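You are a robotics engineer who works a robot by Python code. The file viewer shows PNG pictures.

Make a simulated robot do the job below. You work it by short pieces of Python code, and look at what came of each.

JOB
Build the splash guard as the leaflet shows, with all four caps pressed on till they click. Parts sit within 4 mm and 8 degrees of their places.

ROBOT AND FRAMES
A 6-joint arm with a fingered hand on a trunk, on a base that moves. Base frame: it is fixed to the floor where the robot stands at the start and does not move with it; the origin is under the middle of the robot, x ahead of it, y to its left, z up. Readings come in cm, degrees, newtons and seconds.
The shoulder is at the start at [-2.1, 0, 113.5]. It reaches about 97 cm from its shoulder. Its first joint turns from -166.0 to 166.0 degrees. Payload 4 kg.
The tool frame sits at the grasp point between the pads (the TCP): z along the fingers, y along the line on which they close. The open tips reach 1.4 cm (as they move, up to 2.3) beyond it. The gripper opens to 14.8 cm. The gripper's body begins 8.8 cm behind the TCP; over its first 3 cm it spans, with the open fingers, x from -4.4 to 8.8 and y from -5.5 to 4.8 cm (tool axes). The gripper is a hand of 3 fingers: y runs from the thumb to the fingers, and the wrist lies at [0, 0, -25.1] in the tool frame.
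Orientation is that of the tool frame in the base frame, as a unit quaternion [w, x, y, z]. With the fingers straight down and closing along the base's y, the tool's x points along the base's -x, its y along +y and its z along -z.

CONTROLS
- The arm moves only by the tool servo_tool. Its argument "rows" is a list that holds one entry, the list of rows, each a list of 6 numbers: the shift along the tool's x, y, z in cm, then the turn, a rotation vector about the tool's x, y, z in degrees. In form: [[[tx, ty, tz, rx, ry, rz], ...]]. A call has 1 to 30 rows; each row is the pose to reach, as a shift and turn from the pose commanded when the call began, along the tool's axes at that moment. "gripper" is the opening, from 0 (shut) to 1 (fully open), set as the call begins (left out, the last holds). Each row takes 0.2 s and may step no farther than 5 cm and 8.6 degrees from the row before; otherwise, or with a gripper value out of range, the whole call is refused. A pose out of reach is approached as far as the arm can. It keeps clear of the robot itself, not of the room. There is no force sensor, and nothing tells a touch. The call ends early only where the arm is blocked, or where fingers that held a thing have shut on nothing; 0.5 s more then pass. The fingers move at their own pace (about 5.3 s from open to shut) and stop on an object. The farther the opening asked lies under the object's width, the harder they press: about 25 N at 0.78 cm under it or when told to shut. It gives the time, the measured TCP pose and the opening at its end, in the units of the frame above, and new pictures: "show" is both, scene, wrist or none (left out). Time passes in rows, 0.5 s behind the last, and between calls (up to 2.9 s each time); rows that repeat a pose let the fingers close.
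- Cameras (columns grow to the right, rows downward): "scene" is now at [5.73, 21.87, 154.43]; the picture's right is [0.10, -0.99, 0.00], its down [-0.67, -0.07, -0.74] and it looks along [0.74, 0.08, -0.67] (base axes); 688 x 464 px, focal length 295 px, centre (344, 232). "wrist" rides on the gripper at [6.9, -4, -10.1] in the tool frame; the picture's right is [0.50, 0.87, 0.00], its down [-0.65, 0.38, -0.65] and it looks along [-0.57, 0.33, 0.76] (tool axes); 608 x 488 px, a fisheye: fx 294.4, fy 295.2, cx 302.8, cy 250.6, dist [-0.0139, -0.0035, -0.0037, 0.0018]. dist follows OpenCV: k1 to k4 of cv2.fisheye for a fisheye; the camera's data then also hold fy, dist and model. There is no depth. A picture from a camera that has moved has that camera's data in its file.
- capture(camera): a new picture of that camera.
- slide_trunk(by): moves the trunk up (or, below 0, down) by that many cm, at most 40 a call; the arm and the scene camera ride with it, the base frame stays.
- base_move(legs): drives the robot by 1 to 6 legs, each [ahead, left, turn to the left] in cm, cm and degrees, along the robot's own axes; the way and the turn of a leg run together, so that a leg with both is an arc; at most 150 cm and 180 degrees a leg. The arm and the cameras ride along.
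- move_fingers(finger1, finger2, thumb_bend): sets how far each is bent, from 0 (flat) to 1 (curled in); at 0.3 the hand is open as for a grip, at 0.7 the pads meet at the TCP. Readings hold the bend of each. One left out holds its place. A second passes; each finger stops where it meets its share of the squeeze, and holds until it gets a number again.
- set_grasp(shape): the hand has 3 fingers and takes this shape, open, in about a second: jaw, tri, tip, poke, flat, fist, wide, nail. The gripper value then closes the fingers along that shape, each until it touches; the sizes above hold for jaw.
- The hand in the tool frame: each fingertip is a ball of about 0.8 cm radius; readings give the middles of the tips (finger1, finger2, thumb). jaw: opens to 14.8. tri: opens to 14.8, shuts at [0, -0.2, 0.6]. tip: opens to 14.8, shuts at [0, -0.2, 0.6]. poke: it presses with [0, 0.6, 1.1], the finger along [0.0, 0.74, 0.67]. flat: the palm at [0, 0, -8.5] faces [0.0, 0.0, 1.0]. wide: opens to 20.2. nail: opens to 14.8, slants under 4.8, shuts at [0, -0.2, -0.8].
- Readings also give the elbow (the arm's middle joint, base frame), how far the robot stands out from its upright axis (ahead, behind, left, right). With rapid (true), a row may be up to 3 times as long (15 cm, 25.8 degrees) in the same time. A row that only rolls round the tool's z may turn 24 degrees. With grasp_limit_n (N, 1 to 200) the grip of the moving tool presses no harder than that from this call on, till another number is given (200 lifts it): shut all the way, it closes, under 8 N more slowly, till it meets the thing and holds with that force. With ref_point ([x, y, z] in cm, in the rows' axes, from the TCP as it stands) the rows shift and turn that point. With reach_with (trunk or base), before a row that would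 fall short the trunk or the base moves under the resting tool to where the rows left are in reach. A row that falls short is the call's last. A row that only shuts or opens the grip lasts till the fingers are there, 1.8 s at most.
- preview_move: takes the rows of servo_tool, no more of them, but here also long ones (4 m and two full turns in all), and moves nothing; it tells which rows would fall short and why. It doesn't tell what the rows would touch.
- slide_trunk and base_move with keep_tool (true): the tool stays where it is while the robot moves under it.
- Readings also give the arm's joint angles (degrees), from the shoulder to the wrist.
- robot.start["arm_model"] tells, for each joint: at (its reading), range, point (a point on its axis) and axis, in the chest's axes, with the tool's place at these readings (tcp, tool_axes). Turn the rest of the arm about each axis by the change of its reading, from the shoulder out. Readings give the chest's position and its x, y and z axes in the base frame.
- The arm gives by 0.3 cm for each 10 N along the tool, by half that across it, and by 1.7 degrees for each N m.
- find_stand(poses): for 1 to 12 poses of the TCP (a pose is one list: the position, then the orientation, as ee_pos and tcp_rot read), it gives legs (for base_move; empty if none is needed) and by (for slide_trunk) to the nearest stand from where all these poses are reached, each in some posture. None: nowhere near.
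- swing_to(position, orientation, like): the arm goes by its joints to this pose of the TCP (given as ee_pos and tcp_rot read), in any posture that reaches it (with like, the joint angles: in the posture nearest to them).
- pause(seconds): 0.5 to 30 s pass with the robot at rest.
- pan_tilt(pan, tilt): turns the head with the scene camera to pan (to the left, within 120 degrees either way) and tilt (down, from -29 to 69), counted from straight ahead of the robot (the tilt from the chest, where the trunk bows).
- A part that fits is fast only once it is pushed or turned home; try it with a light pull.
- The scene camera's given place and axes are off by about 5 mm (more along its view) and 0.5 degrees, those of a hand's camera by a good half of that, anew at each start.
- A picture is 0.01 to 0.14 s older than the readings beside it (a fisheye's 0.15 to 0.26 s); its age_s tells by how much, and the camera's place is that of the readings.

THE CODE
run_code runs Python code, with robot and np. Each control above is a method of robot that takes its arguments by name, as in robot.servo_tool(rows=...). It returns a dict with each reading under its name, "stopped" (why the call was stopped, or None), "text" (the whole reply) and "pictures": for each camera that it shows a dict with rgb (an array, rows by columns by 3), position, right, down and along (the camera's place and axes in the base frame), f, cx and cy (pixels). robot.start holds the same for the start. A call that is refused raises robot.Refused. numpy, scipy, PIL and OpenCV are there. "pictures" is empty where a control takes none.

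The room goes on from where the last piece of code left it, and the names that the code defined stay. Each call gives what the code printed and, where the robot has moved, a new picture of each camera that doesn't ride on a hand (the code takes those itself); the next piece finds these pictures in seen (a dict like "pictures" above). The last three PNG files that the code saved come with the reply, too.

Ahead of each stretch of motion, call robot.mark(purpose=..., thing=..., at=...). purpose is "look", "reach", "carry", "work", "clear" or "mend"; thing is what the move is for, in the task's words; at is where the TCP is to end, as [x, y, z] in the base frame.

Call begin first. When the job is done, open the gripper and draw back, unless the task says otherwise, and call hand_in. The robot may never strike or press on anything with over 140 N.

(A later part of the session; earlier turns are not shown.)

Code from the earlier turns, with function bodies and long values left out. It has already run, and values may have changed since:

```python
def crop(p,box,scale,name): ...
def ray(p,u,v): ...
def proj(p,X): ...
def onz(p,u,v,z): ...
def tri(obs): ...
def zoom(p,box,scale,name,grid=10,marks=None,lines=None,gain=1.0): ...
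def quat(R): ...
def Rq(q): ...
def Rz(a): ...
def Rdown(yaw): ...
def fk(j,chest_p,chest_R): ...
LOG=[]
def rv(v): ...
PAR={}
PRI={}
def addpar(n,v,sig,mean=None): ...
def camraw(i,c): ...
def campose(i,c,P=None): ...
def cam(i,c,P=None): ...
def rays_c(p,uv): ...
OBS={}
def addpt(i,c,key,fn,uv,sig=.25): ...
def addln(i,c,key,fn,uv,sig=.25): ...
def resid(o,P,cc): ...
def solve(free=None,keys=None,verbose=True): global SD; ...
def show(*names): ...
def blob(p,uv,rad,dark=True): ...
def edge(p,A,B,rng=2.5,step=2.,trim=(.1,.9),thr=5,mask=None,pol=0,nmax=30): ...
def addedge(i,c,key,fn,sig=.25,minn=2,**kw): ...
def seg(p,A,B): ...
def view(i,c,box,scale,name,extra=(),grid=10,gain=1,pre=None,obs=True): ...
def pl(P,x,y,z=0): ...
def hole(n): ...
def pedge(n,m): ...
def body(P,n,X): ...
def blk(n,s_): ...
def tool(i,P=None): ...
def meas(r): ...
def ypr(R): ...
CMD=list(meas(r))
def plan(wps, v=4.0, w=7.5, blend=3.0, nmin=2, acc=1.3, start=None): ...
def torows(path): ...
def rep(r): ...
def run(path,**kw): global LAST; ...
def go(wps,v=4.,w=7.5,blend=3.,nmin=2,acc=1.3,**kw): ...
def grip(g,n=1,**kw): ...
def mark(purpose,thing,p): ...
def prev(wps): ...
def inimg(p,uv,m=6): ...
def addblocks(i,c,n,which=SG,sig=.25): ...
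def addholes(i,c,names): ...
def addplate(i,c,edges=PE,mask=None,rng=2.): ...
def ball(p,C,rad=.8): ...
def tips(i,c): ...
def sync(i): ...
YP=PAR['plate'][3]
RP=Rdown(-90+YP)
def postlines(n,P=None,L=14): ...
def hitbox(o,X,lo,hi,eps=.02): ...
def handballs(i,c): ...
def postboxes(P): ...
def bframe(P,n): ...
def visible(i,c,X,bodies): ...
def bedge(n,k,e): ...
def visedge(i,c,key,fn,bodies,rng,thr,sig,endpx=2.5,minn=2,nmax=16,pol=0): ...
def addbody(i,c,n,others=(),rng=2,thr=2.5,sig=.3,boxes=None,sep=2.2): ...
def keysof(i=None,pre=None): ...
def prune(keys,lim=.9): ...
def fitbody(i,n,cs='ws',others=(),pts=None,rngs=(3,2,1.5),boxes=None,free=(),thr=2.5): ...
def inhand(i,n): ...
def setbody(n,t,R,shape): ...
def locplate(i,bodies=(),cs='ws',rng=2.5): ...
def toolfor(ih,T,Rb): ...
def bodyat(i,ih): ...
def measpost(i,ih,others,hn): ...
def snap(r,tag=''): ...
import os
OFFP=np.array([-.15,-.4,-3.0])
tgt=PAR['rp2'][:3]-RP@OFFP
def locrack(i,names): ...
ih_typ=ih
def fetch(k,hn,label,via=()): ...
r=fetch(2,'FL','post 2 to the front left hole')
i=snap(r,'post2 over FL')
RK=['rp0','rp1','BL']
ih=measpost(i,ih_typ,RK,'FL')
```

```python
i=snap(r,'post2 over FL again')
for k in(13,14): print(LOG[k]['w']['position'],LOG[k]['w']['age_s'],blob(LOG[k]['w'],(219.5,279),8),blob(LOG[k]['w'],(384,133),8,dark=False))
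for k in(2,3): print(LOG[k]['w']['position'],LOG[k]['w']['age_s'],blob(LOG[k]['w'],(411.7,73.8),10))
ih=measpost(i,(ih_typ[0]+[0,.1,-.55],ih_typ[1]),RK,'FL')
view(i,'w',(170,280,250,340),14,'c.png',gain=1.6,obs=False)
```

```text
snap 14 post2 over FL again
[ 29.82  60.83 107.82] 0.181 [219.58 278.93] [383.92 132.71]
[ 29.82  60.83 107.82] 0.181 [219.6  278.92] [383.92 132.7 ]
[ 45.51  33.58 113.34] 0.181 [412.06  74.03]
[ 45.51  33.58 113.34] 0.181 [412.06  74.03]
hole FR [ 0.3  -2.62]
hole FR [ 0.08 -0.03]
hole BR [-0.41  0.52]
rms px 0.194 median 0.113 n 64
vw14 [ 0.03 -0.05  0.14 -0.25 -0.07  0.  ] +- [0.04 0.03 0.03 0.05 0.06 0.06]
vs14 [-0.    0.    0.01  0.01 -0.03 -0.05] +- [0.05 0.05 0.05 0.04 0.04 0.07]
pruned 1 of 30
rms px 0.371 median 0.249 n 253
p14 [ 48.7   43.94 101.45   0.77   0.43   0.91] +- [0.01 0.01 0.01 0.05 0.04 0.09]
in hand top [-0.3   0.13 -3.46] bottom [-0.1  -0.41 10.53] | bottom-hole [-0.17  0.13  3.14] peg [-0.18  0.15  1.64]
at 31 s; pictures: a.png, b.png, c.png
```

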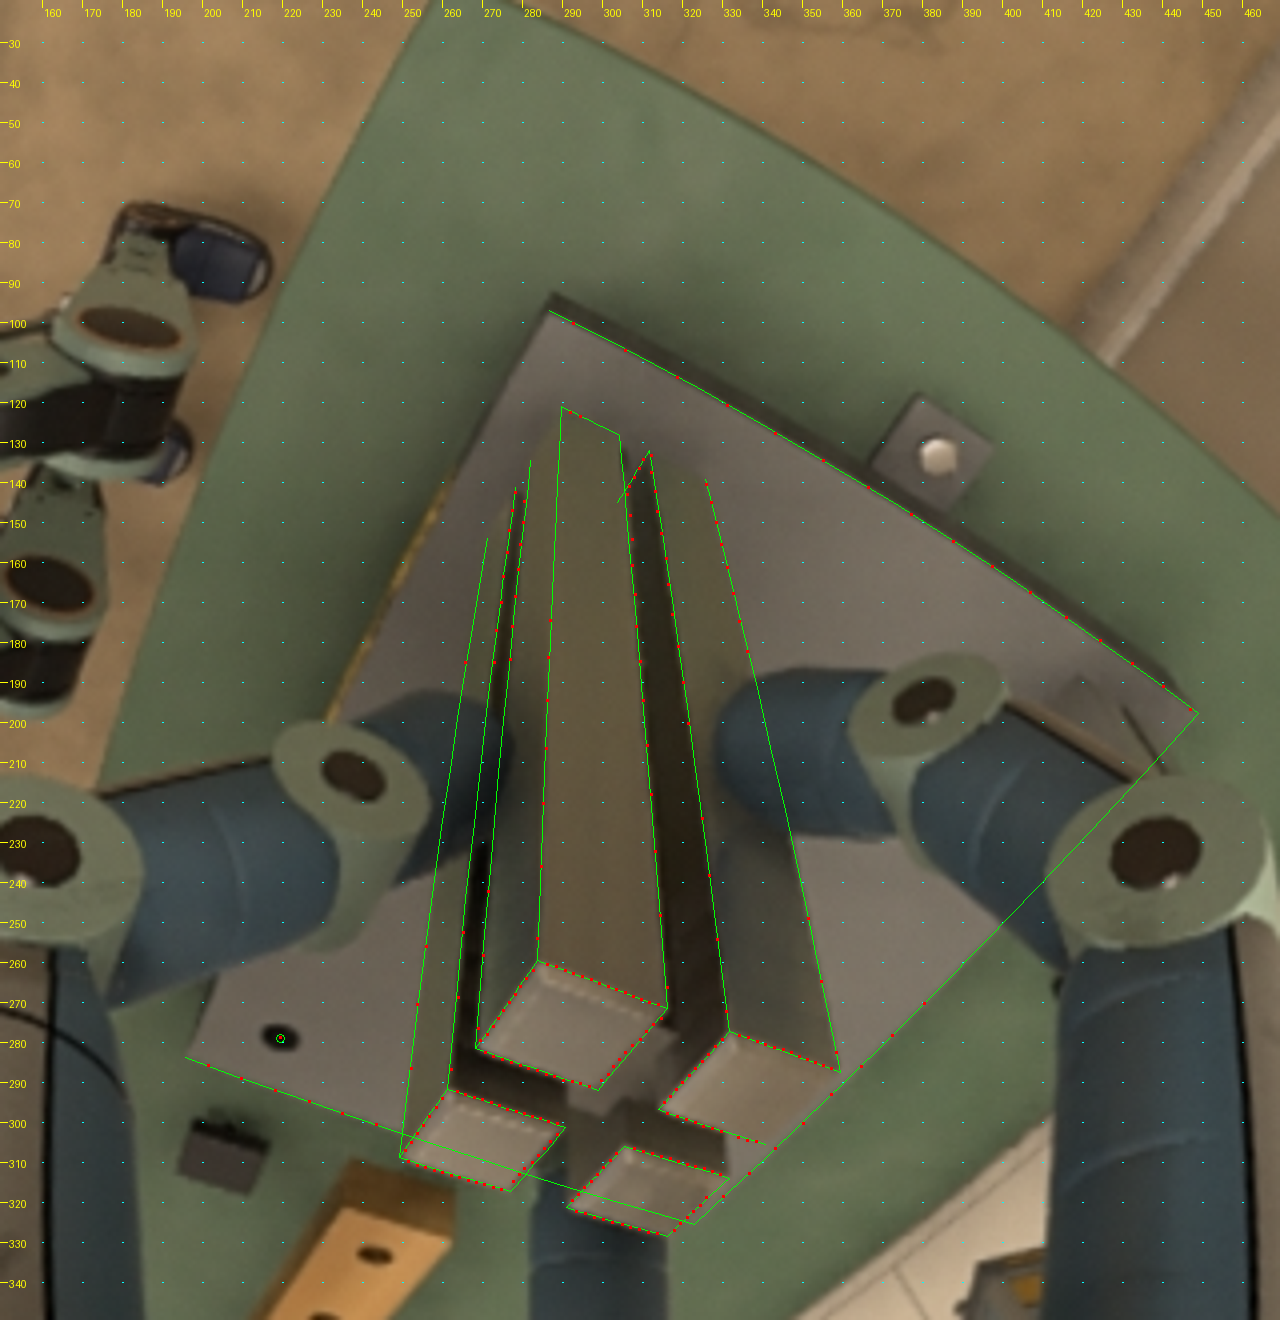

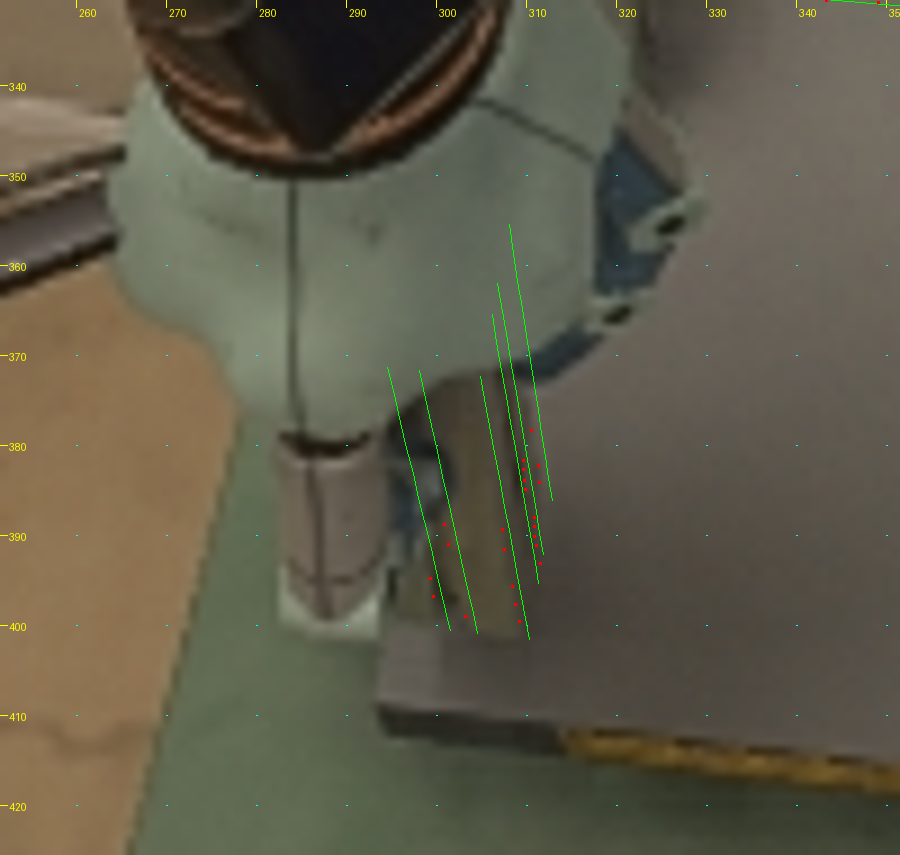

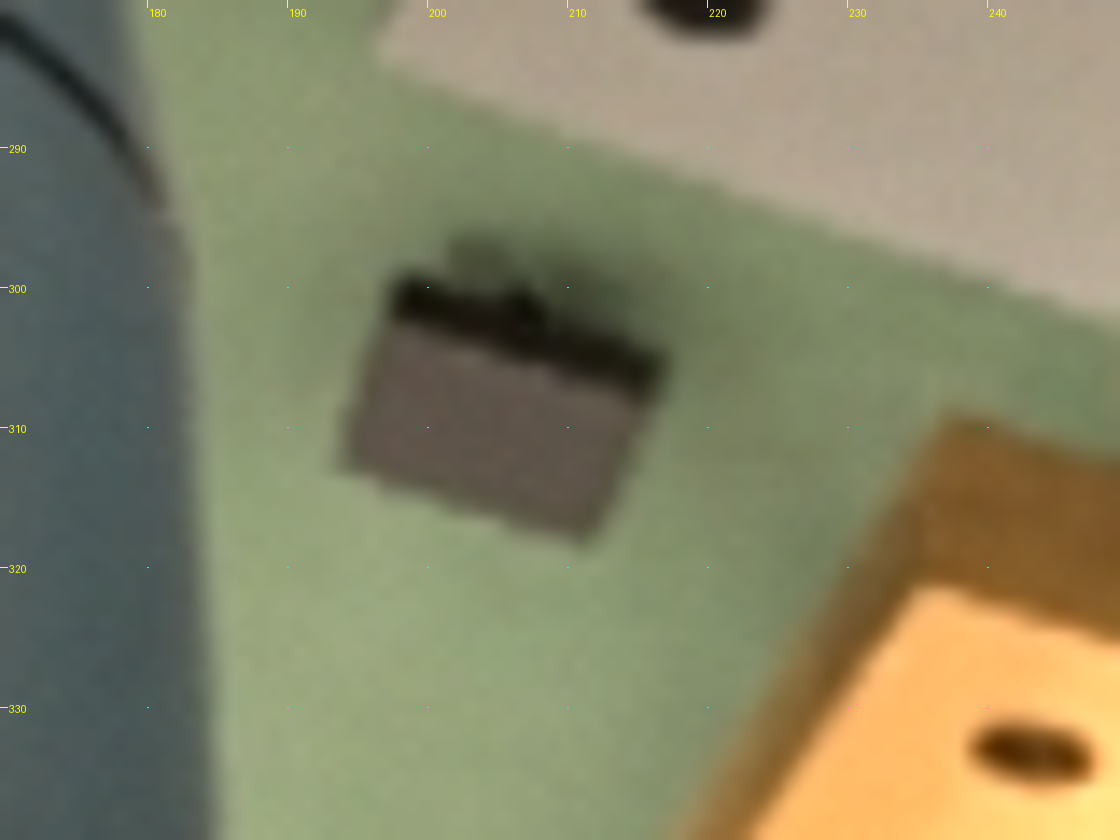

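```python
def go(wps,v=4.,w=7.5,blend=3.,nmin=2,acc=1.3,ease=True,**kw):
    path=plan(wps,v,w,blend,nmin,acc)
    if ease:
        pe,Re=path[-1]; pp=path[-2][0]; path=path[:-1]+[(pe+.12*(pp-pe),Re),(pe,Re)]
    return run(path,**kw)
r=robot.pause(seconds=.5); rep(r)
i=snap(r,'post2 over FL settled'); print(blob(LOG[i]['w'],(219.5,279),8),blob(LOG[i]['w'],(384,133),8,dark=False))
ih=measpost(i,ih,RK,'FL'); print(tool(i)[0],CMD[0])
# global refit
for k in (2,5,6,7,8,9,10,11,12,13,14): PRI['vw%d'%k]=(np.zeros(6),np.array([.08,.08,.25,.15,.15,.15]))
for k in keysof(13): OBS.pop(k)
def glob(extra=()):
    ks=[k for k in OBS if k[2][0]=='h' or k[2].startswith('pe') or k[2].startswith('rp') or k[2].startswith('lm')]
    old=PAR['postd']; PAR['postd']=np.array([1.45,.35])
    fr=['cw','cs','plate']+['rp%d'%k for k in range(4)]+sorted({'v%s%d'%(k[1],k[0]) for k in ks})+list(extra)
    solve(fr,ks); PAR['postd']=old
    return fr
for k in (14,15): OBS.pop((k,'s','hBR'),None)
show(*glob())
ih=measpost(i,ih,RK,'FL'); print(tool(i)[0],CMD[0])
```

```text
t 31.7 stop None | tcp [48.57 44.38 97.75] rot [  0.18  -1.74 -90.1 ] | cmd-meas [ 0.26 -0.13  0.46] | w 3.26 bend [0.62, 0.63, 0.62] tips [[2.0, 1.09, 0.47], [-1.84, 1.07, 0.45], [0.05, -1.84, 0.38]] | j [-49.2, 18.6, 0.0, 115.6, -10.0, 40.3, 56.5]
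snap 15 post2 over FL settled
[219.45 280.85] [383.74 134.87]
hole FR [ 0.11 -0.69]
hole FR [ 0.12 -0.  ]
hole BR [-0.26  0.32]
rms px 0.168 median 0.098 n 65
vw15 [-0.01  0.05  0.07 -0.09 -0.    0.02] +- [0.04 0.03 0.03 0.05 0.06 0.06]
vs15 [-0.    0.    0.01  0.02 -0.03 -0.05] +- [0.05 0.05 0.05 0.04 0.04 0.07]
pruned 1 of 32
rms px 0.313 median 0.208 n 263
p15 [ 48.68  44.01 101.36   1.02   0.58   0.99] +- [0.01 0.01 0.01 0.05 0.03 0.09]
in hand top [-0.3   0.14 -3.45] bottom [-0.11 -0.41 10.54] | bottom-hole [-0.23  0.26  3.05] peg [-0.25  0.29  1.55]
[48.64 44.32 97.91] [48.82 44.25 98.21]
rms px 0.197 median 0.091 n 2047
cw [ 0.04  0.1  -0.3  -0.1  -0.15 -0.16] +- [0.06 0.19 0.22 0.05 0.06 0.07]
cs [ 0.52  0.47  0.78 -0.03 -0.63 -0.19] +- [0.12 0.23 0.21 0.08 0.09 0.07]
plate [55.84 34.07 84.29  0.49] +- [0.05 0.05 0.29 0.08]
rp0 [56.14 -4.73 98.2  -0.28  0.02  0.35] +- [0.04 0.05 0.29 0.17 0.18 0.17]
rp1 [56.09  1.47 98.24 -0.28 -0.27  0.48] +- [0.04 0.05 0.29 0.14 0.15 0.14]
rp2 [56.04  7.67 98.27  0.17  0.05  0.5 ] +- [0.04 0.05 0.29 0.14 0.15 0.12]
rp3 [56.   13.86 98.26 -0.14  0.06  0.47] +- [0.04 0.05 0.29 0.18 0.18 0.16]
vs0 [ 0.   -0.01  0.   -0.02 -0.    0.01] +- [0.04 0.05 0.04 0.04 0.04 0.05]
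vs1 [-0.01 -0.01  0.    0.    0.01 -0.  ] +- [0.04 0.04 0.04 0.04 0.04 0.05]
vs10 [-0.    0.   -0.   -0.    0.01  0.  ] +- [0.05 0.05 0.05 0.04 0.04 0.06]
vs11 [-0.   -0.    0.   -0.    0.    0.01] +- [0.05 0.05 0.05 0.04 0.04 0.06]
vs12 [0.   0.   0.   0.   0.   0.01] +- [0.05 0.05 0.05 0.04 0.04 0.06]
vs14 [ 0.   -0.    0.    0.01 -0.01 -0.02] +- [0.05 0.05 0.05 0.05 0.04 0.07]
vs15 [ 0.    0.    0.    0.02 -0.02 -0.03] +- [0.05 0.05 0.05 0.05 0.04 0.07]
vs2 [ 0.    0.   -0.   -0.    0.01  0.01] +- [0.04 0.05 0.04 0.04 0.04 0.06]
vs4 [ 0.    0.   -0.   -0.    0.01  0.01] +- [0.05 0.05 0.04 0.04 0.04 0.06]
vs5 [-0.    0.   -0.   -0.01  0.01  0.01] +- [0.05 0.05 0.04 0.04 0.04 0.06]
vs6 [-0.    0.   -0.    0.01  0.    0.  ] +- [0.05 0.05 0.05 0.04 0.04 0.06]
vs7 [ 0. -0. -0. -0.  0. -0.] +- [0.05 0.05 0.05 0.04 0.04 0.06]
vs8 [-0.    0.   -0.   -0.    0.    0.01] +- [0.05 0.05 0.05 0.04 0.04 0.06]
vs9 [-0.   -0.   -0.   -0.    0.01 -0.  ] +- [0.05 0.05 0.05 0.04 0.04 0.06]
vw0 [-0.05  0.   -0.04  0.01  0.11  0.04] +- [0.05 0.04 0.05 0.05 0.07 0.06]
vw1 [ 0.04  0.01  0.03 -0.02 -0.04  0.03] +- [0.05 0.05 0.04 0.05 0.06 0.05]
vw10 [-0.03  0.01 -0.05 -0.01 -0.02  0.01] +- [0.05 0.03 0.05 0.08 0.09 0.06]
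vw11 [ 0.01  0.11  0.08 -0.03 -0.04  0.03] +- [0.05 0.03 0.05 0.09 0.1  0.06]
vw12 [ 0.04  0.02  0.34 -0.    0.04 -0.07] +- [0.04 0.03 0.04 0.07 0.08 0.06]
vw14 [ 0.04 -0.1   0.08 -0.18 -0.03 -0.04] +- [0.06 0.05 0.08 0.11 0.09 0.08]
vw15 [-0.01 -0.    0.   -0.02  0.02 -0.01] +- [0.04 0.03 0.04 0.06 0.06 0.06]
vw2 [-0.04 -0.04 -0.06  0.05  0.04 -0.11] +- [0.04 0.03 0.04 0.07 0.07 0.05]
vw4 [ 0.02  0.07  0.01  0.05 -0.02 -0.02] +- [0.04 0.03 0.04 0.07 0.07 0.06]
vw5 [-0.04 -0.03 -0.2  -0.06  0.07 -0.05] +- [0.06 0.05 0.13 0.11 0.13 0.08]
vw6 [ 0.02 -0.13 -0.02 -0.14 -0.02 -0.01] +- [0.05 0.04 0.06 0.09 0.1  0.06]
vw7 [ 0.01 -0.01  0.17  0.02 -0.06  0.05] +- [0.05 0.03 0.05 0.08 0.1  0.06]
vw8 [-0.04 -0.09  0.02 -0.03  0.01 -0.03] +- [0.05 0.03 0.05 0.08 0.09 0.06]
vw9 [ 0.01  0.1  -0.01  0.   -0.07  0.09] +- [0.05 0.03 0.05 0.08 0.09 0.06]
hole FR [-0.02 -0.02]
hole FR [ 0.01 -0.06]
hole BR [-0.29  0.24]
rms px 0.314 median 0.194 n 327
vw15 [-0.03 -0.07 -0.02  0.04 -0.01  0.05] +- [0.01 0.01 0.01 0.02 0.02 0.03]
vs15 [ 0.03 -0.03 -0.04  0.   -0.03 -0.06] +- [0.04 0.04 0.04 0.04 0.04 0.07]
pruned 1 of 32
rms px 0.311 median 0.208 n 262
p15 [ 48.66  43.99 101.3    1.01   0.57   1.  ] +- [0.01 0.01 0.01 0.05 0.03 0.09]
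in hand top [-0.22  0.14 -3.5 ] bottom [-0.05 -0.41 10.48] | bottom-hole [-0.23  0.23  3.02] peg [-0.24  0.25  1.52]
[48.62 44.23 97.8 ] [48.82 44.25 98.21]
at 32 s; pictures: scene, a.png, b.png
```

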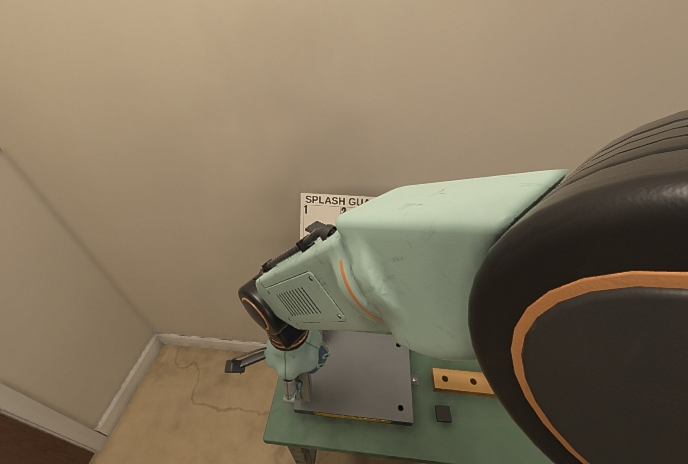

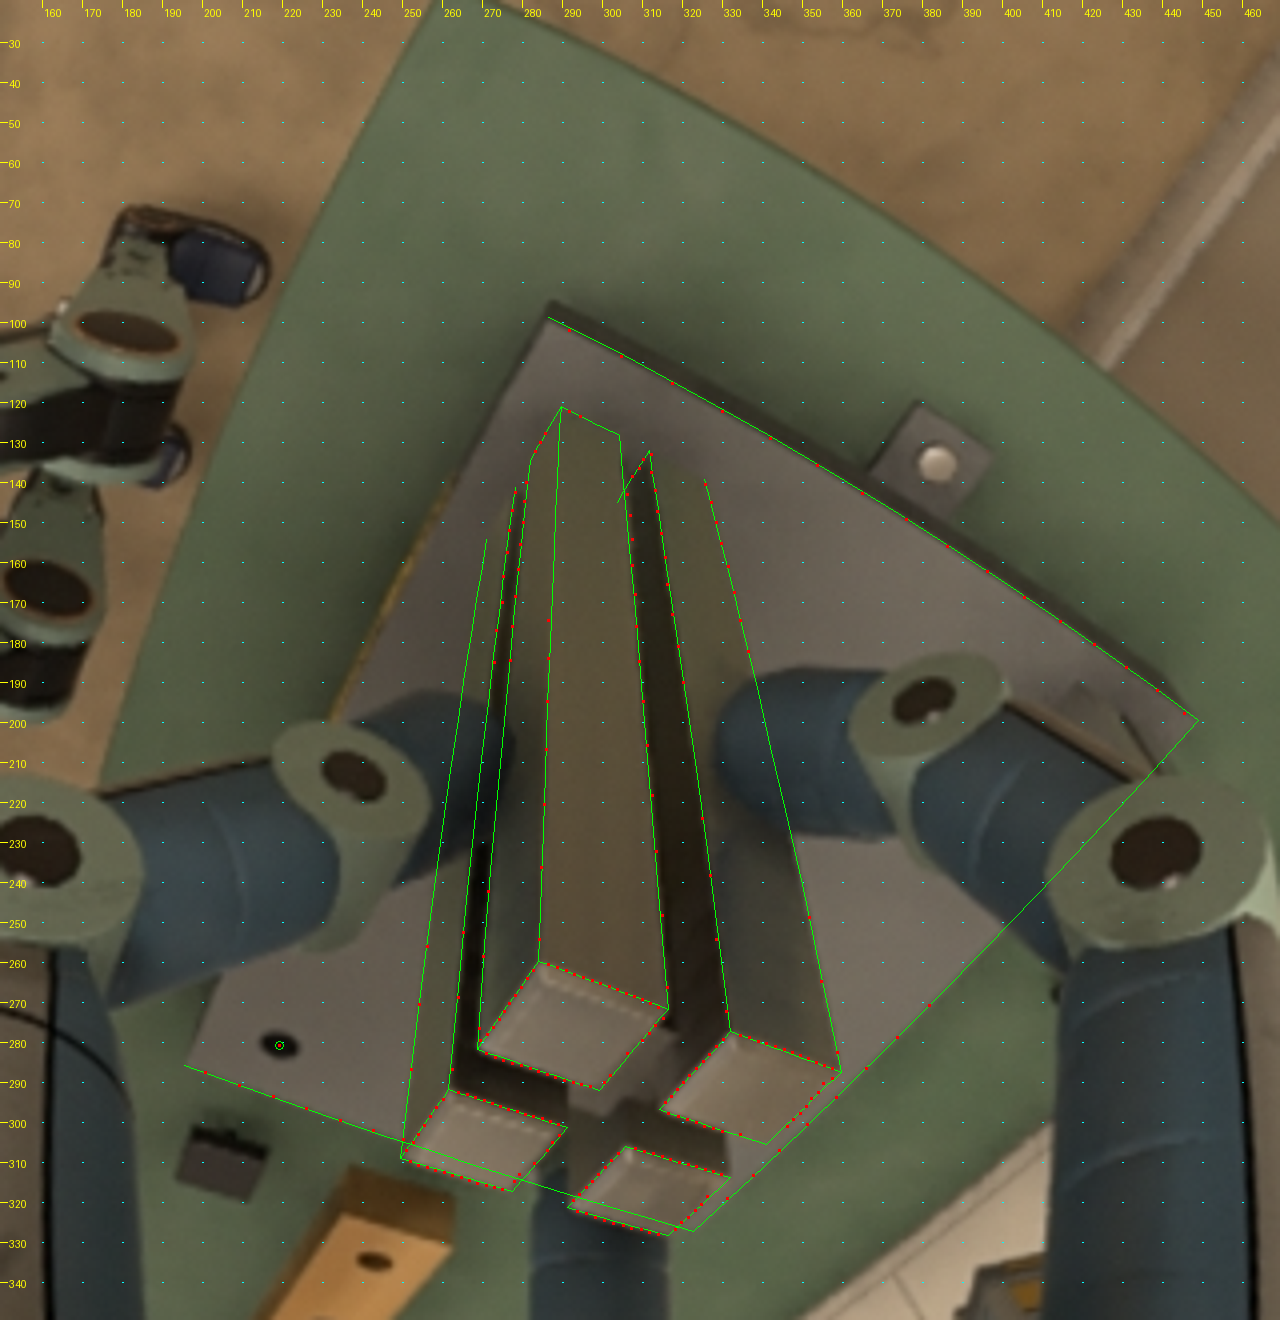

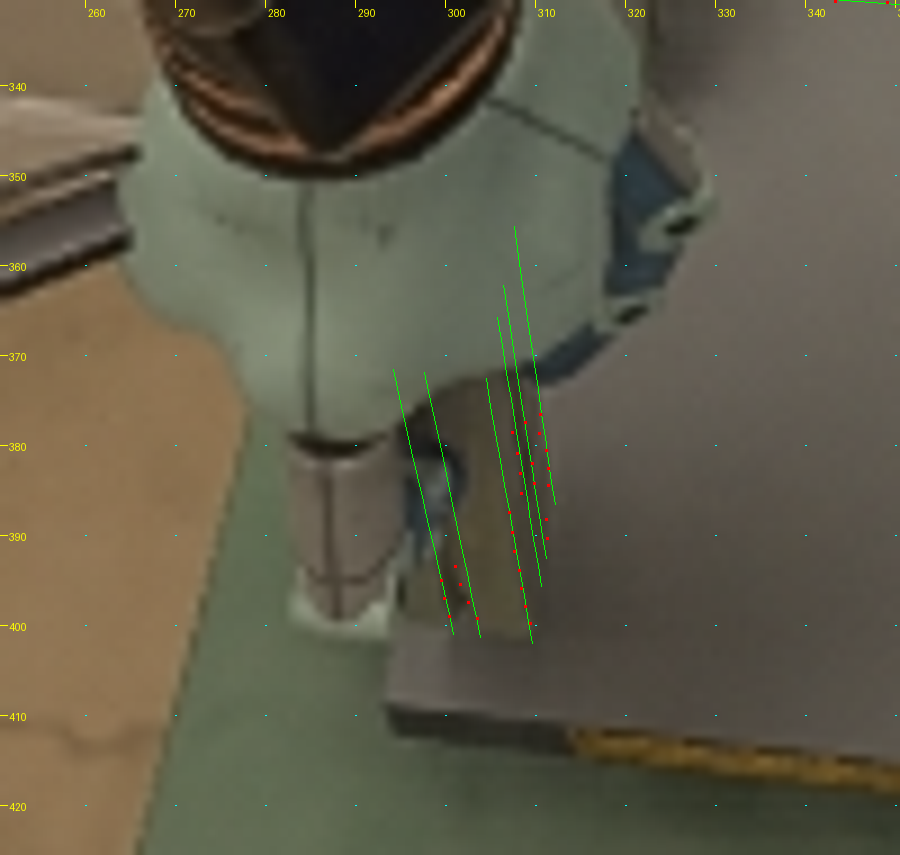

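```python
def insertpost(i,ih,hn,label):
    sync(i); H=hole(hn)(PAR)
    r=go([toolfor(ih,H+[0,0,14+2.3],Rz(YP)),toolfor(ih,H+[0,0,14+.7],Rz(YP))],v=.45,acc=.3,blend=.2)
    i=snap(r,label+' pin in'); ih2=measpost(i,ih,RK,hn)
    d=body(PAR,'p%d'%i,[0,0,-14])-H
    if abs(d[2]-.7)>.2 or np.hypot(d[0],d[1])>.2 or abs(ih2[0][2]-ih[0][2])>.12: print('CHECK'); return i,ih2,False
    sync(i); e=toolfor(ih2,H+[d[0]*.5,d[1]*.5,14-.55],Rz(YP)); mark('work','press '+label+' home',e[0]+[0,0,.5])
    r=go([e],v=.4,acc=.3)
    i=snap(r,label+' pressed'); ih2=measpost(i,ih2,RK,hn)
    return i,ih2,True
i,ih,ok=insertpost(i,ih,'FL','post 2')
```

```text
t 33.5 stop None | tcp [48.89 44.33 95.53] rot [ -0.87  -2.25 -90.42] | cmd-meas [-0.14 -0.15 -0.05] | w 3.26 bend [0.62, 0.63, 0.62] tips [[1.99, 1.25, 0.49], [-1.84, 1.07, 0.45], [0.05, -1.84, 0.38]] | j [-49.3, 21.5, 0.0, 115.9, -12.3, 37.7, 59.3]
snap 16 post 2 pin in
hole FR [ 0.01 -0.8 ]
hole FR [0.07 0.06]
hole BR [0.53 6.05]
rms px 0.688 median 0.085 n 58
vw16 [ 0.01  0.    0.06 -0.07 -0.06 -0.02] +- [0.03 0.02 0.03 0.05 0.06 0.05]
vs16 [ 0.    0.01  0.04  0.03 -0.11 -0.01] +- [0.05 0.05 0.05 0.04 0.04 0.07]
pruned 3 of 30
rms px 0.288 median 0.176 n 258
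p16 [48.85 44.08 99.04 -0.38  0.02  0.31] +- [0.01 0.01 0.01 0.04 0.04 0.1 ]
in hand top [-0.2   0.13 -3.51] bottom [-0.12 -0.41 10.48] | bottom-hole [ 0.09 -0.02  0.75] peg [ 0.09 -0.03 -0.75]
t 34.8 stop None | tcp [48.66 44.25 94.73] rot [ -0.65  -2.37 -90.58] | cmd-meas [ 0.15 -0.07 -0.5 ] | w 3.21 bend [0.62, 0.63, 0.62] tips [[1.99, 1.25, 0.49], [-1.84, 1.07, 0.45], [0.05, -1.84, 0.38]] | j [-49.2, 22.4, 0.0, 116.2, -12.6, 36.4, 59.5]
snap 17 post 2 pressed
hole FR [-0.65  0.18]
hole FR [-0.01  0.03]
hole BR [0.57 6.05]
rms px 0.687 median 0.09 n 53
vw17 [ 0.03  0.06  0.    0.01 -0.01  0.05] +- [0.03 0.02 0.03 0.05 0.06 0.05]
vs17 [-0.    0.    0.02  0.   -0.04  0.04] +- [0.05 0.05 0.05 0.04 0.04 0.07]
pruned 1 of 30
rms px 0.331 median 0.227 n 252
p17 [48.83 44.01 98.28 -0.06 -0.03  0.26] +- [0.01 0.01 0.01 0.05 0.04 0.1 ]
in hand top [-0.21  0.16 -3.55] bottom [-0.11 -0.39 10.44] | bottom-hole [ 0.09 -0.01 -0.01] peg [ 0.09 -0.02 -1.51]
at 35 s; pictures: scene, a.png, b.png
```

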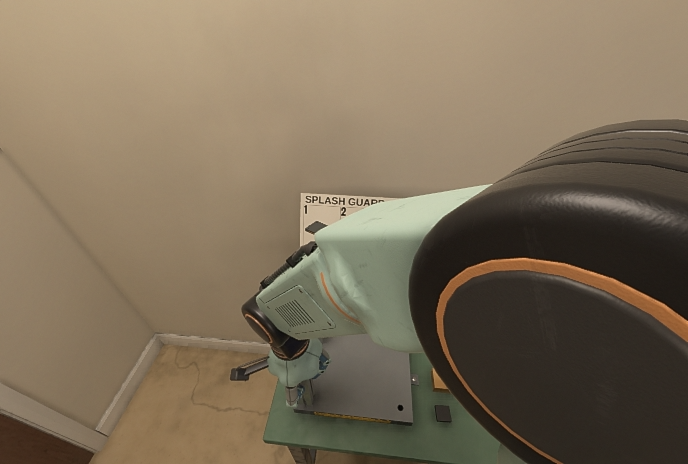

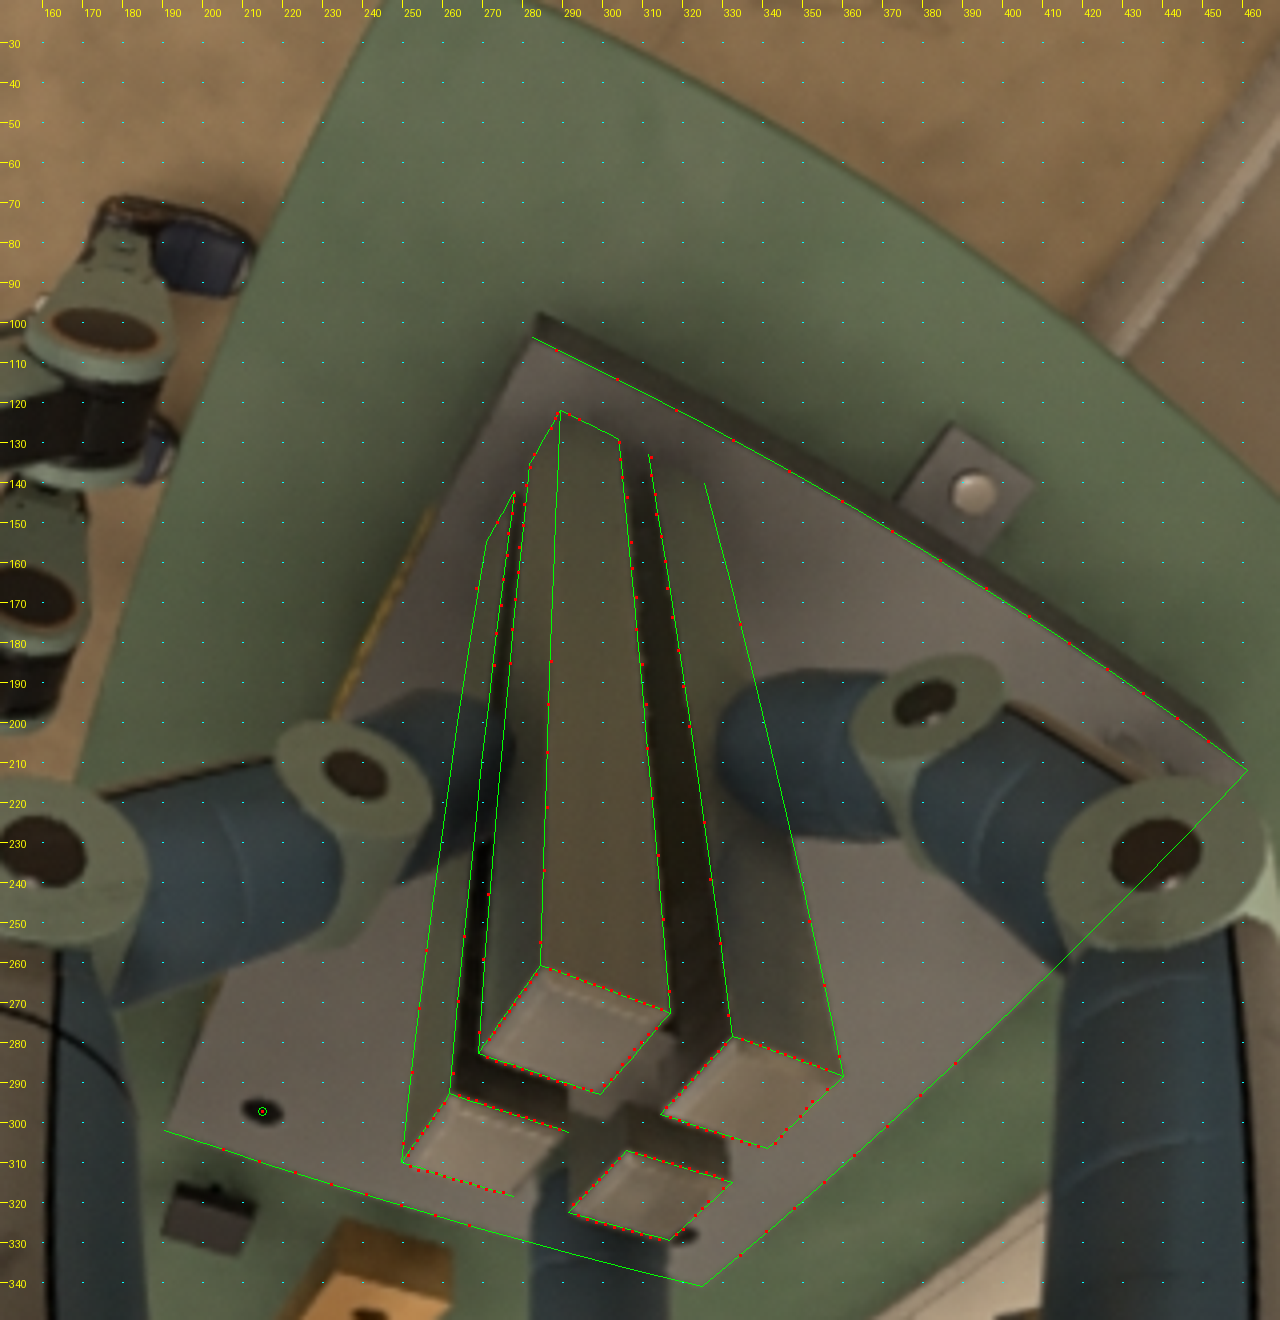

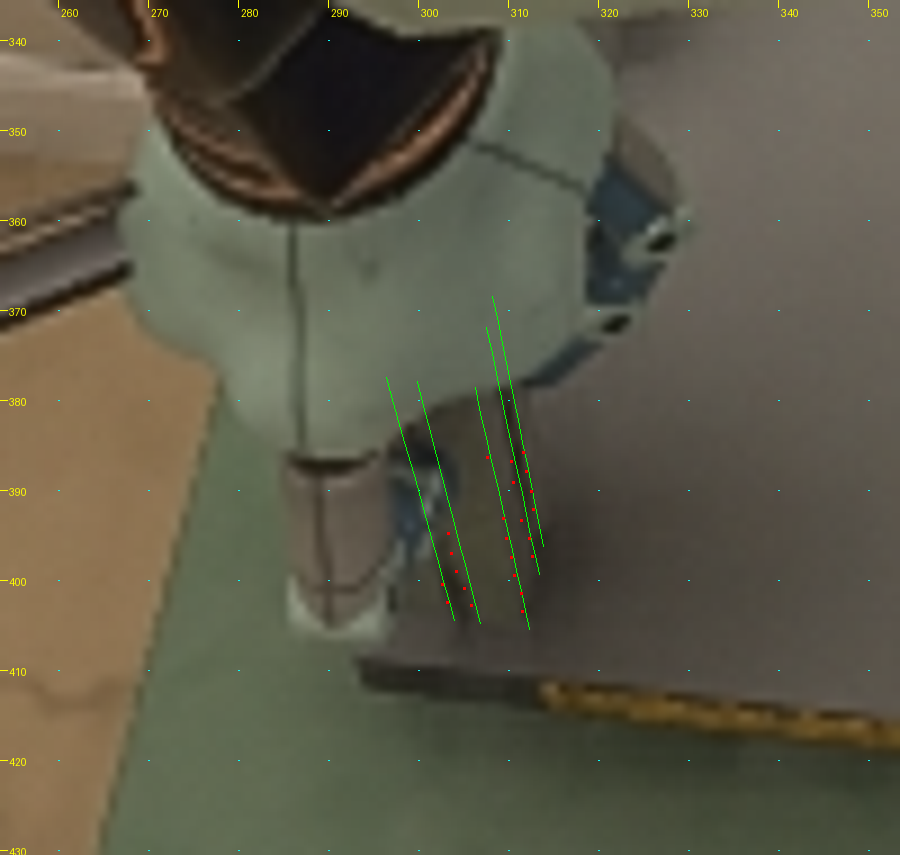

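```python
for k in (15,16,17): OBS.pop((k,'s','hBR'),None)
def addholes(i,c,names):
    p=cam(i,c)
    for n in names:
        X=hole(n)(PAR); uv=proj(p,X); rad=1.1*np.linalg.norm(proj(p,X+.01*p['right'])-uv)*100
        if not inimg(p,uv,rad): continue
        b=blob(p,uv,rad)
        if np.linalg.norm(b-uv)<(.6 if c=='s' else 4): addpt(i,c,'h'+n,hole(n),b,.15)
        else: print('hole',c,n,'rejected',b-uv)
setbody('FL',hole('FL')(PAR)+[0,0,14],Rz(YP),postboxes)
def nextpost(k,prevlabel,label):
    mark('clear',prevlabel,CMD[0]+[0,0,8])
    r=go([(CMD[0]+[0,0,.5],None)],nmin=3,ease=False,gripper=5.4/14.8)
    assert r['grip_width']>4.9
    tgt=PAR['rp%d'%k][:3]*[1,1,0]+[0,0,98.29]-RP@OFFP
    mark('reach',label,tgt)
    r=go([([CMD[0][0],CMD[0][1],103.5],None),([tgt[0],tgt[1],103.5],RP),(tgt,RP)],blend=2.5,v=3.5,acc=1.0)
    p,R=meas(r); assert np.linalg.norm(p-tgt)<.45
    return r
r=nextpost(1,'post 2','post 3')
ih_typ=(np.array([-.2,.08,-3.08]),ih[1])
r=fetch(1,'BR','post 3 to the back right hole')
i=snap(r,'post3 over BR'); RK=['rp0','BL','FL']
ih=measpost(i,ih_typ,RK,'BR')
```

```text
t 35.9 stop None | tcp [48.65 44.24 94.77] rot [ -0.72  -2.27 -90.58] | cmd-meas [ 0.16 -0.06 -0.04] | w 5.49 bend [0.55, 0.55, 0.55] tips [[3.15, 1.8, 0.6], [-3.11, 1.77, 0.62], [-0.04, -3.39, 0.51]] | j [-49.2, 22.3, 0.0, 116.3, -12.7, 36.5, 59.6]
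t 40.5 stop None | tcp [56.4   1.68 95.46] rot [ -0.18  -0.14 -89.36] | cmd-meas [ 0.09 -0.06 -0.17] | w 5.51 bend [0.55, 0.55, 0.55] tips [[2.94, 1.77, 0.62], [-3.11, 1.77, 0.62], [0.03, -3.49, 0.47]] | j [15.1, 14.1, 0.0, 125.3, 3.1, 33.6, -18.4]
t 42.1 stop None | tcp [56.41  1.68 95.45] rot [ -0.2   -0.3  -89.36] | cmd-meas [ 0.08 -0.05 -0.16] | w 2.96 bend [0.63, 0.62, 0.62] tips [[1.95, 1.1, 0.52], [-1.98, 0.97, 0.49], [0.01, -2.04, 0.56]] | j [15.1, 14.1, 0.0, 125.4, 3.2, 33.6, -18.3]
t 45.0 stop None | tcp [62.94 24.44 98.14] rot [ -0.76  -2.6  -90.42] | cmd-meas [ 0.02 -0.14  0.07] | w 2.98 bend [0.62, 0.62, 0.63] tips [[1.95, 1.1, 0.52], [-2.0, 1.23, 0.43], [0.0, -1.76, 0.35]] | j [-17.4, 17.9, 0.0, 112.5, -5.5, 40.9, 21.6]
snap 18 post3 over BR
rms px 0.107 median 0.084 n 65
vw18 [-0.06 -0.01 -0.   -0.02  0.06 -0.02] +- [0.03 0.03 0.02 0.06 0.06 0.06]
vs18 [-0.    0.    0.01  0.    0.    0.01] +- [0.05 0.05 0.05 0.04 0.04 0.07]
pruned 2 of 31
rms px 0.325 median 0.22 n 254
p18 [ 63.08  24.19 101.29  -0.62   0.28  -0.21] +- [0.01 0.01 0.01 0.05 0.04 0.1 ]
in hand top [-0.18  0.24 -2.98] bottom [-0.16 -0.43 11.01] | bottom-hole [ 0.09 -0.1   3.  ] peg [ 0.08 -0.11  1.5 ]
at 45 s; pictures: scene, a.png, b.png
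```

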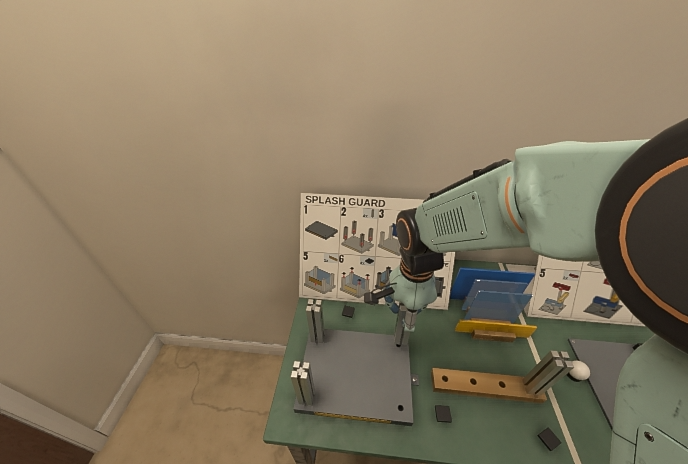

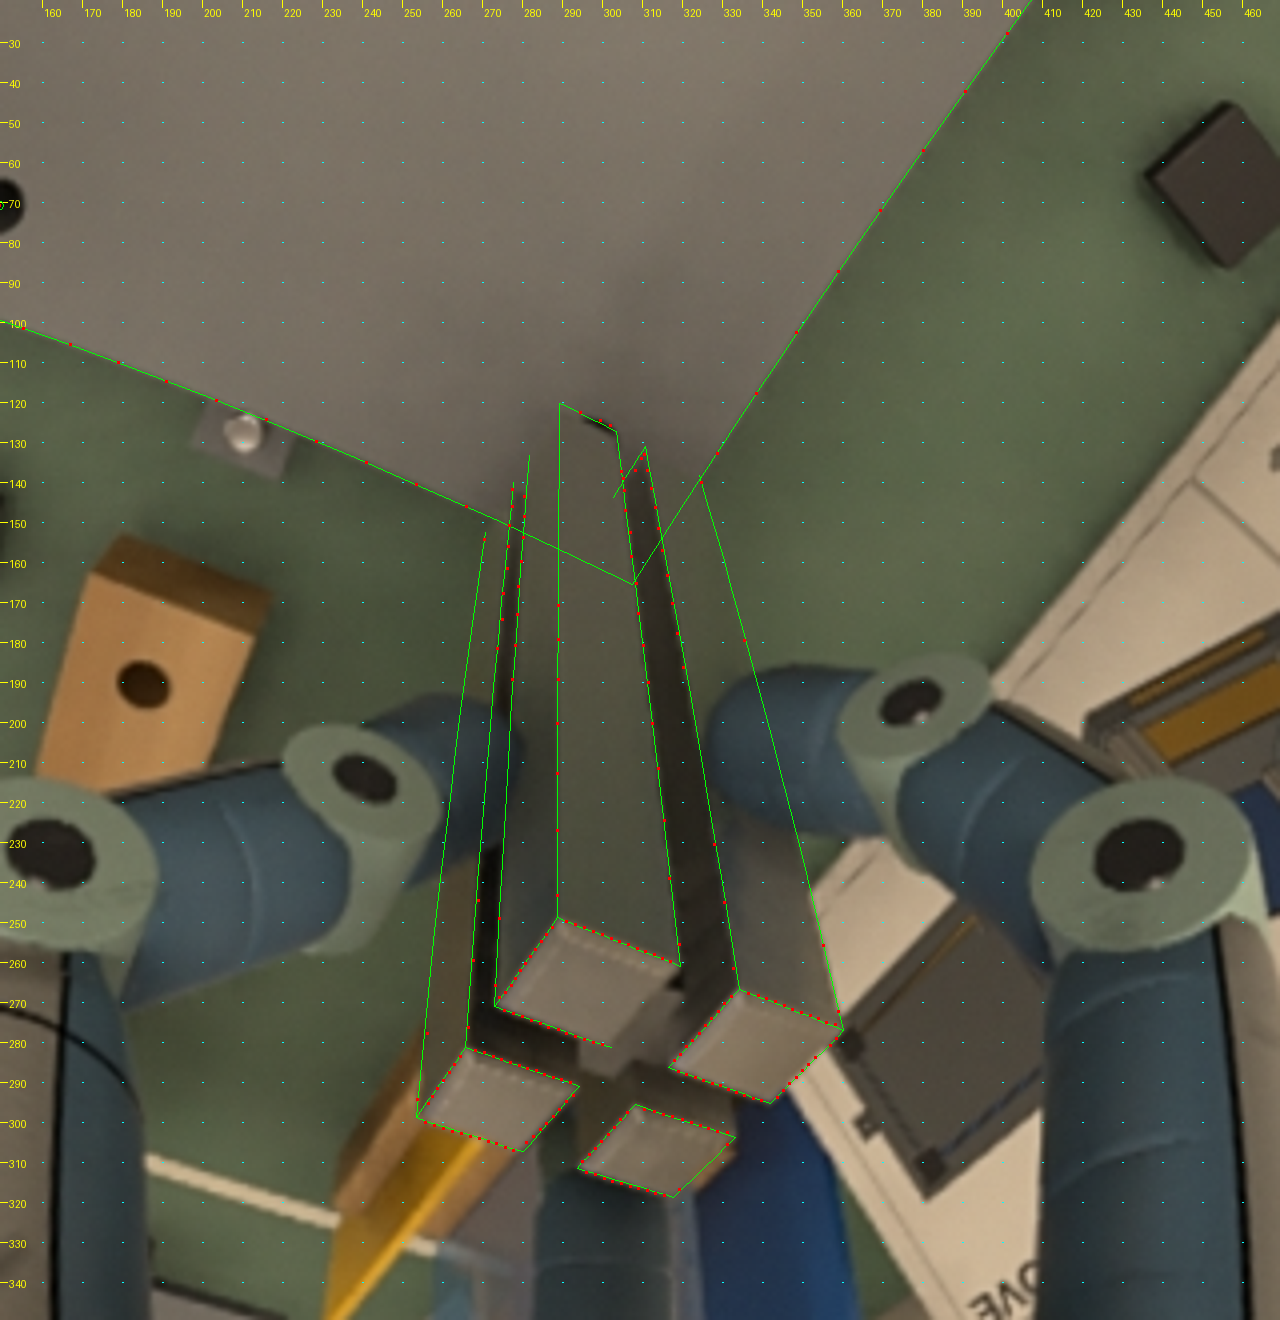

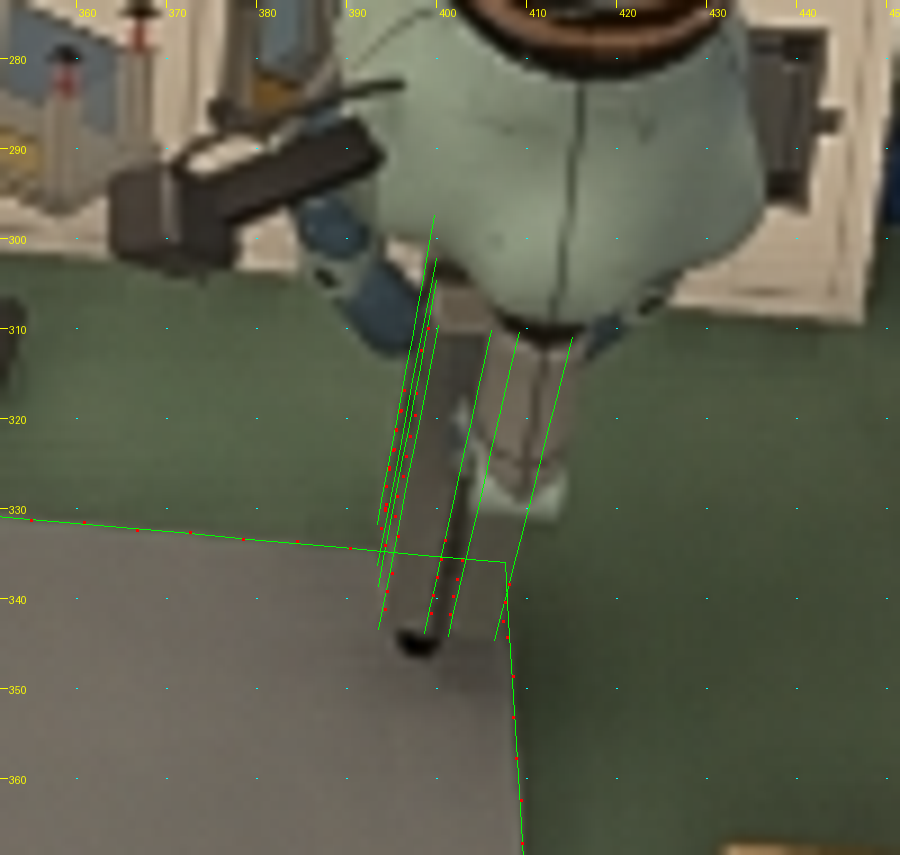

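```python
def insertpost(i,ih,hn,label):
    sync(i); H=hole(hn)(PAR)+[.05,0,0]
    r=go([toolfor(ih,H+[0,0,14+2.3],Rz(YP)),toolfor(ih,H+[0,0,14+.7],Rz(YP))],v=.45,acc=.3,blend=.2)
    i=snap(r,label+' pin in'); ih2=measpost(i,ih,RK,hn)
    d=body(PAR,'p%d'%i,[0,0,-14])-H
    if abs(d[2]-.7)>.2 or np.hypot(d[0],d[1])>.2 or abs(ih2[0][2]-ih[0][2])>.12: print('CHECK'); return i,ih2,False
    sync(i); e=toolfor(ih2,H+[d[0]*.5,d[1]*.5,14-.55],Rz(YP)); mark('work','press '+label+' home',e[0]+[0,0,.5])
    r=go([e],v=.4,acc=.3)
    i=snap(r,label+' pressed'); ih2=measpost(i,ih2,RK,hn)
    return i,ih2,True
i,ih,ok=insertpost(i,ih,'BR','post 3')
os.remove('b.png')
```

```text
t 46.9 stop None | tcp [62.77 24.39 96.03] rot [ -0.17  -2.59 -90.01] | cmd-meas [ 0.11 -0.09 -0.02] | w 2.99 bend [0.62, 0.62, 0.63] tips [[1.85, 1.11, 0.45], [-2.0, 1.23, 0.43], [0.0, -1.76, 0.35]] | j [-16.9, 20.0, 0.0, 113.6, -4.9, 37.4, 20.4]
snap 19 post 3 pin in
rms px 0.105 median 0.084 n 64
vw19 [ 0.01 -0.05  0.1  -0.07  0.02  0.02] +- [0.03 0.03 0.02 0.07 0.06 0.06]
vs19 [-0.    0.    0.01  0.01 -0.    0.01] +- [0.05 0.05 0.05 0.04 0.04 0.07]
pruned 1 of 31
rms px 0.324 median 0.161 n 269
p19 [62.97 24.12 99.03 -0.32 -0.08 -0.2 ] +- [0.01 0.01 0.01 0.06 0.05 0.1 ]
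in hand top [-0.22  0.24 -2.97] bottom [-0.24 -0.33 11.02] | bottom-hole [ 0.06 -0.09  0.74] peg [ 0.07 -0.1  -0.76]
t 48.2 stop None | tcp [62.88 24.36 95.17] rot [  0.31  -2.81 -89.02] | cmd-meas [-0.02 -0.05 -0.4 ] | w 2.95 bend [0.62, 0.62, 0.63] tips [[1.95, 1.24, 0.59], [-2.0, 1.23, 0.43], [0.0, -1.76, 0.35]] | j [-16.6, 20.8, 0.0, 114.2, -4.3, 35.5, 18.8]
snap 20 post 3 pressed
rms px 0.213 median 0.068 n 63
vw20 [-0.03  0.06 -0.06  0.04  0.02  0.01] +- [0.03 0.03 0.02 0.07 0.06 0.06]
vs20 [-0.01  0.    0.02  0.01 -0.    0.  ] +- [0.05 0.05 0.05 0.04 0.04 0.07]
pruned 0 of 32
rms px 0.327 median 0.189 n 269
p20 [62.99 24.07 98.25 -0.1  -0.04  0.35] +- [0.01 0.01 0.01 0.05 0.04 0.1 ]
in hand top [-0.21  0.29 -3.01] bottom [-0.32 -0.39 10.97] | bottom-hole [ 0.08 -0.08 -0.04] peg [ 0.08 -0.09 -1.54]
at 48 s; pictures: scene, a.png
```

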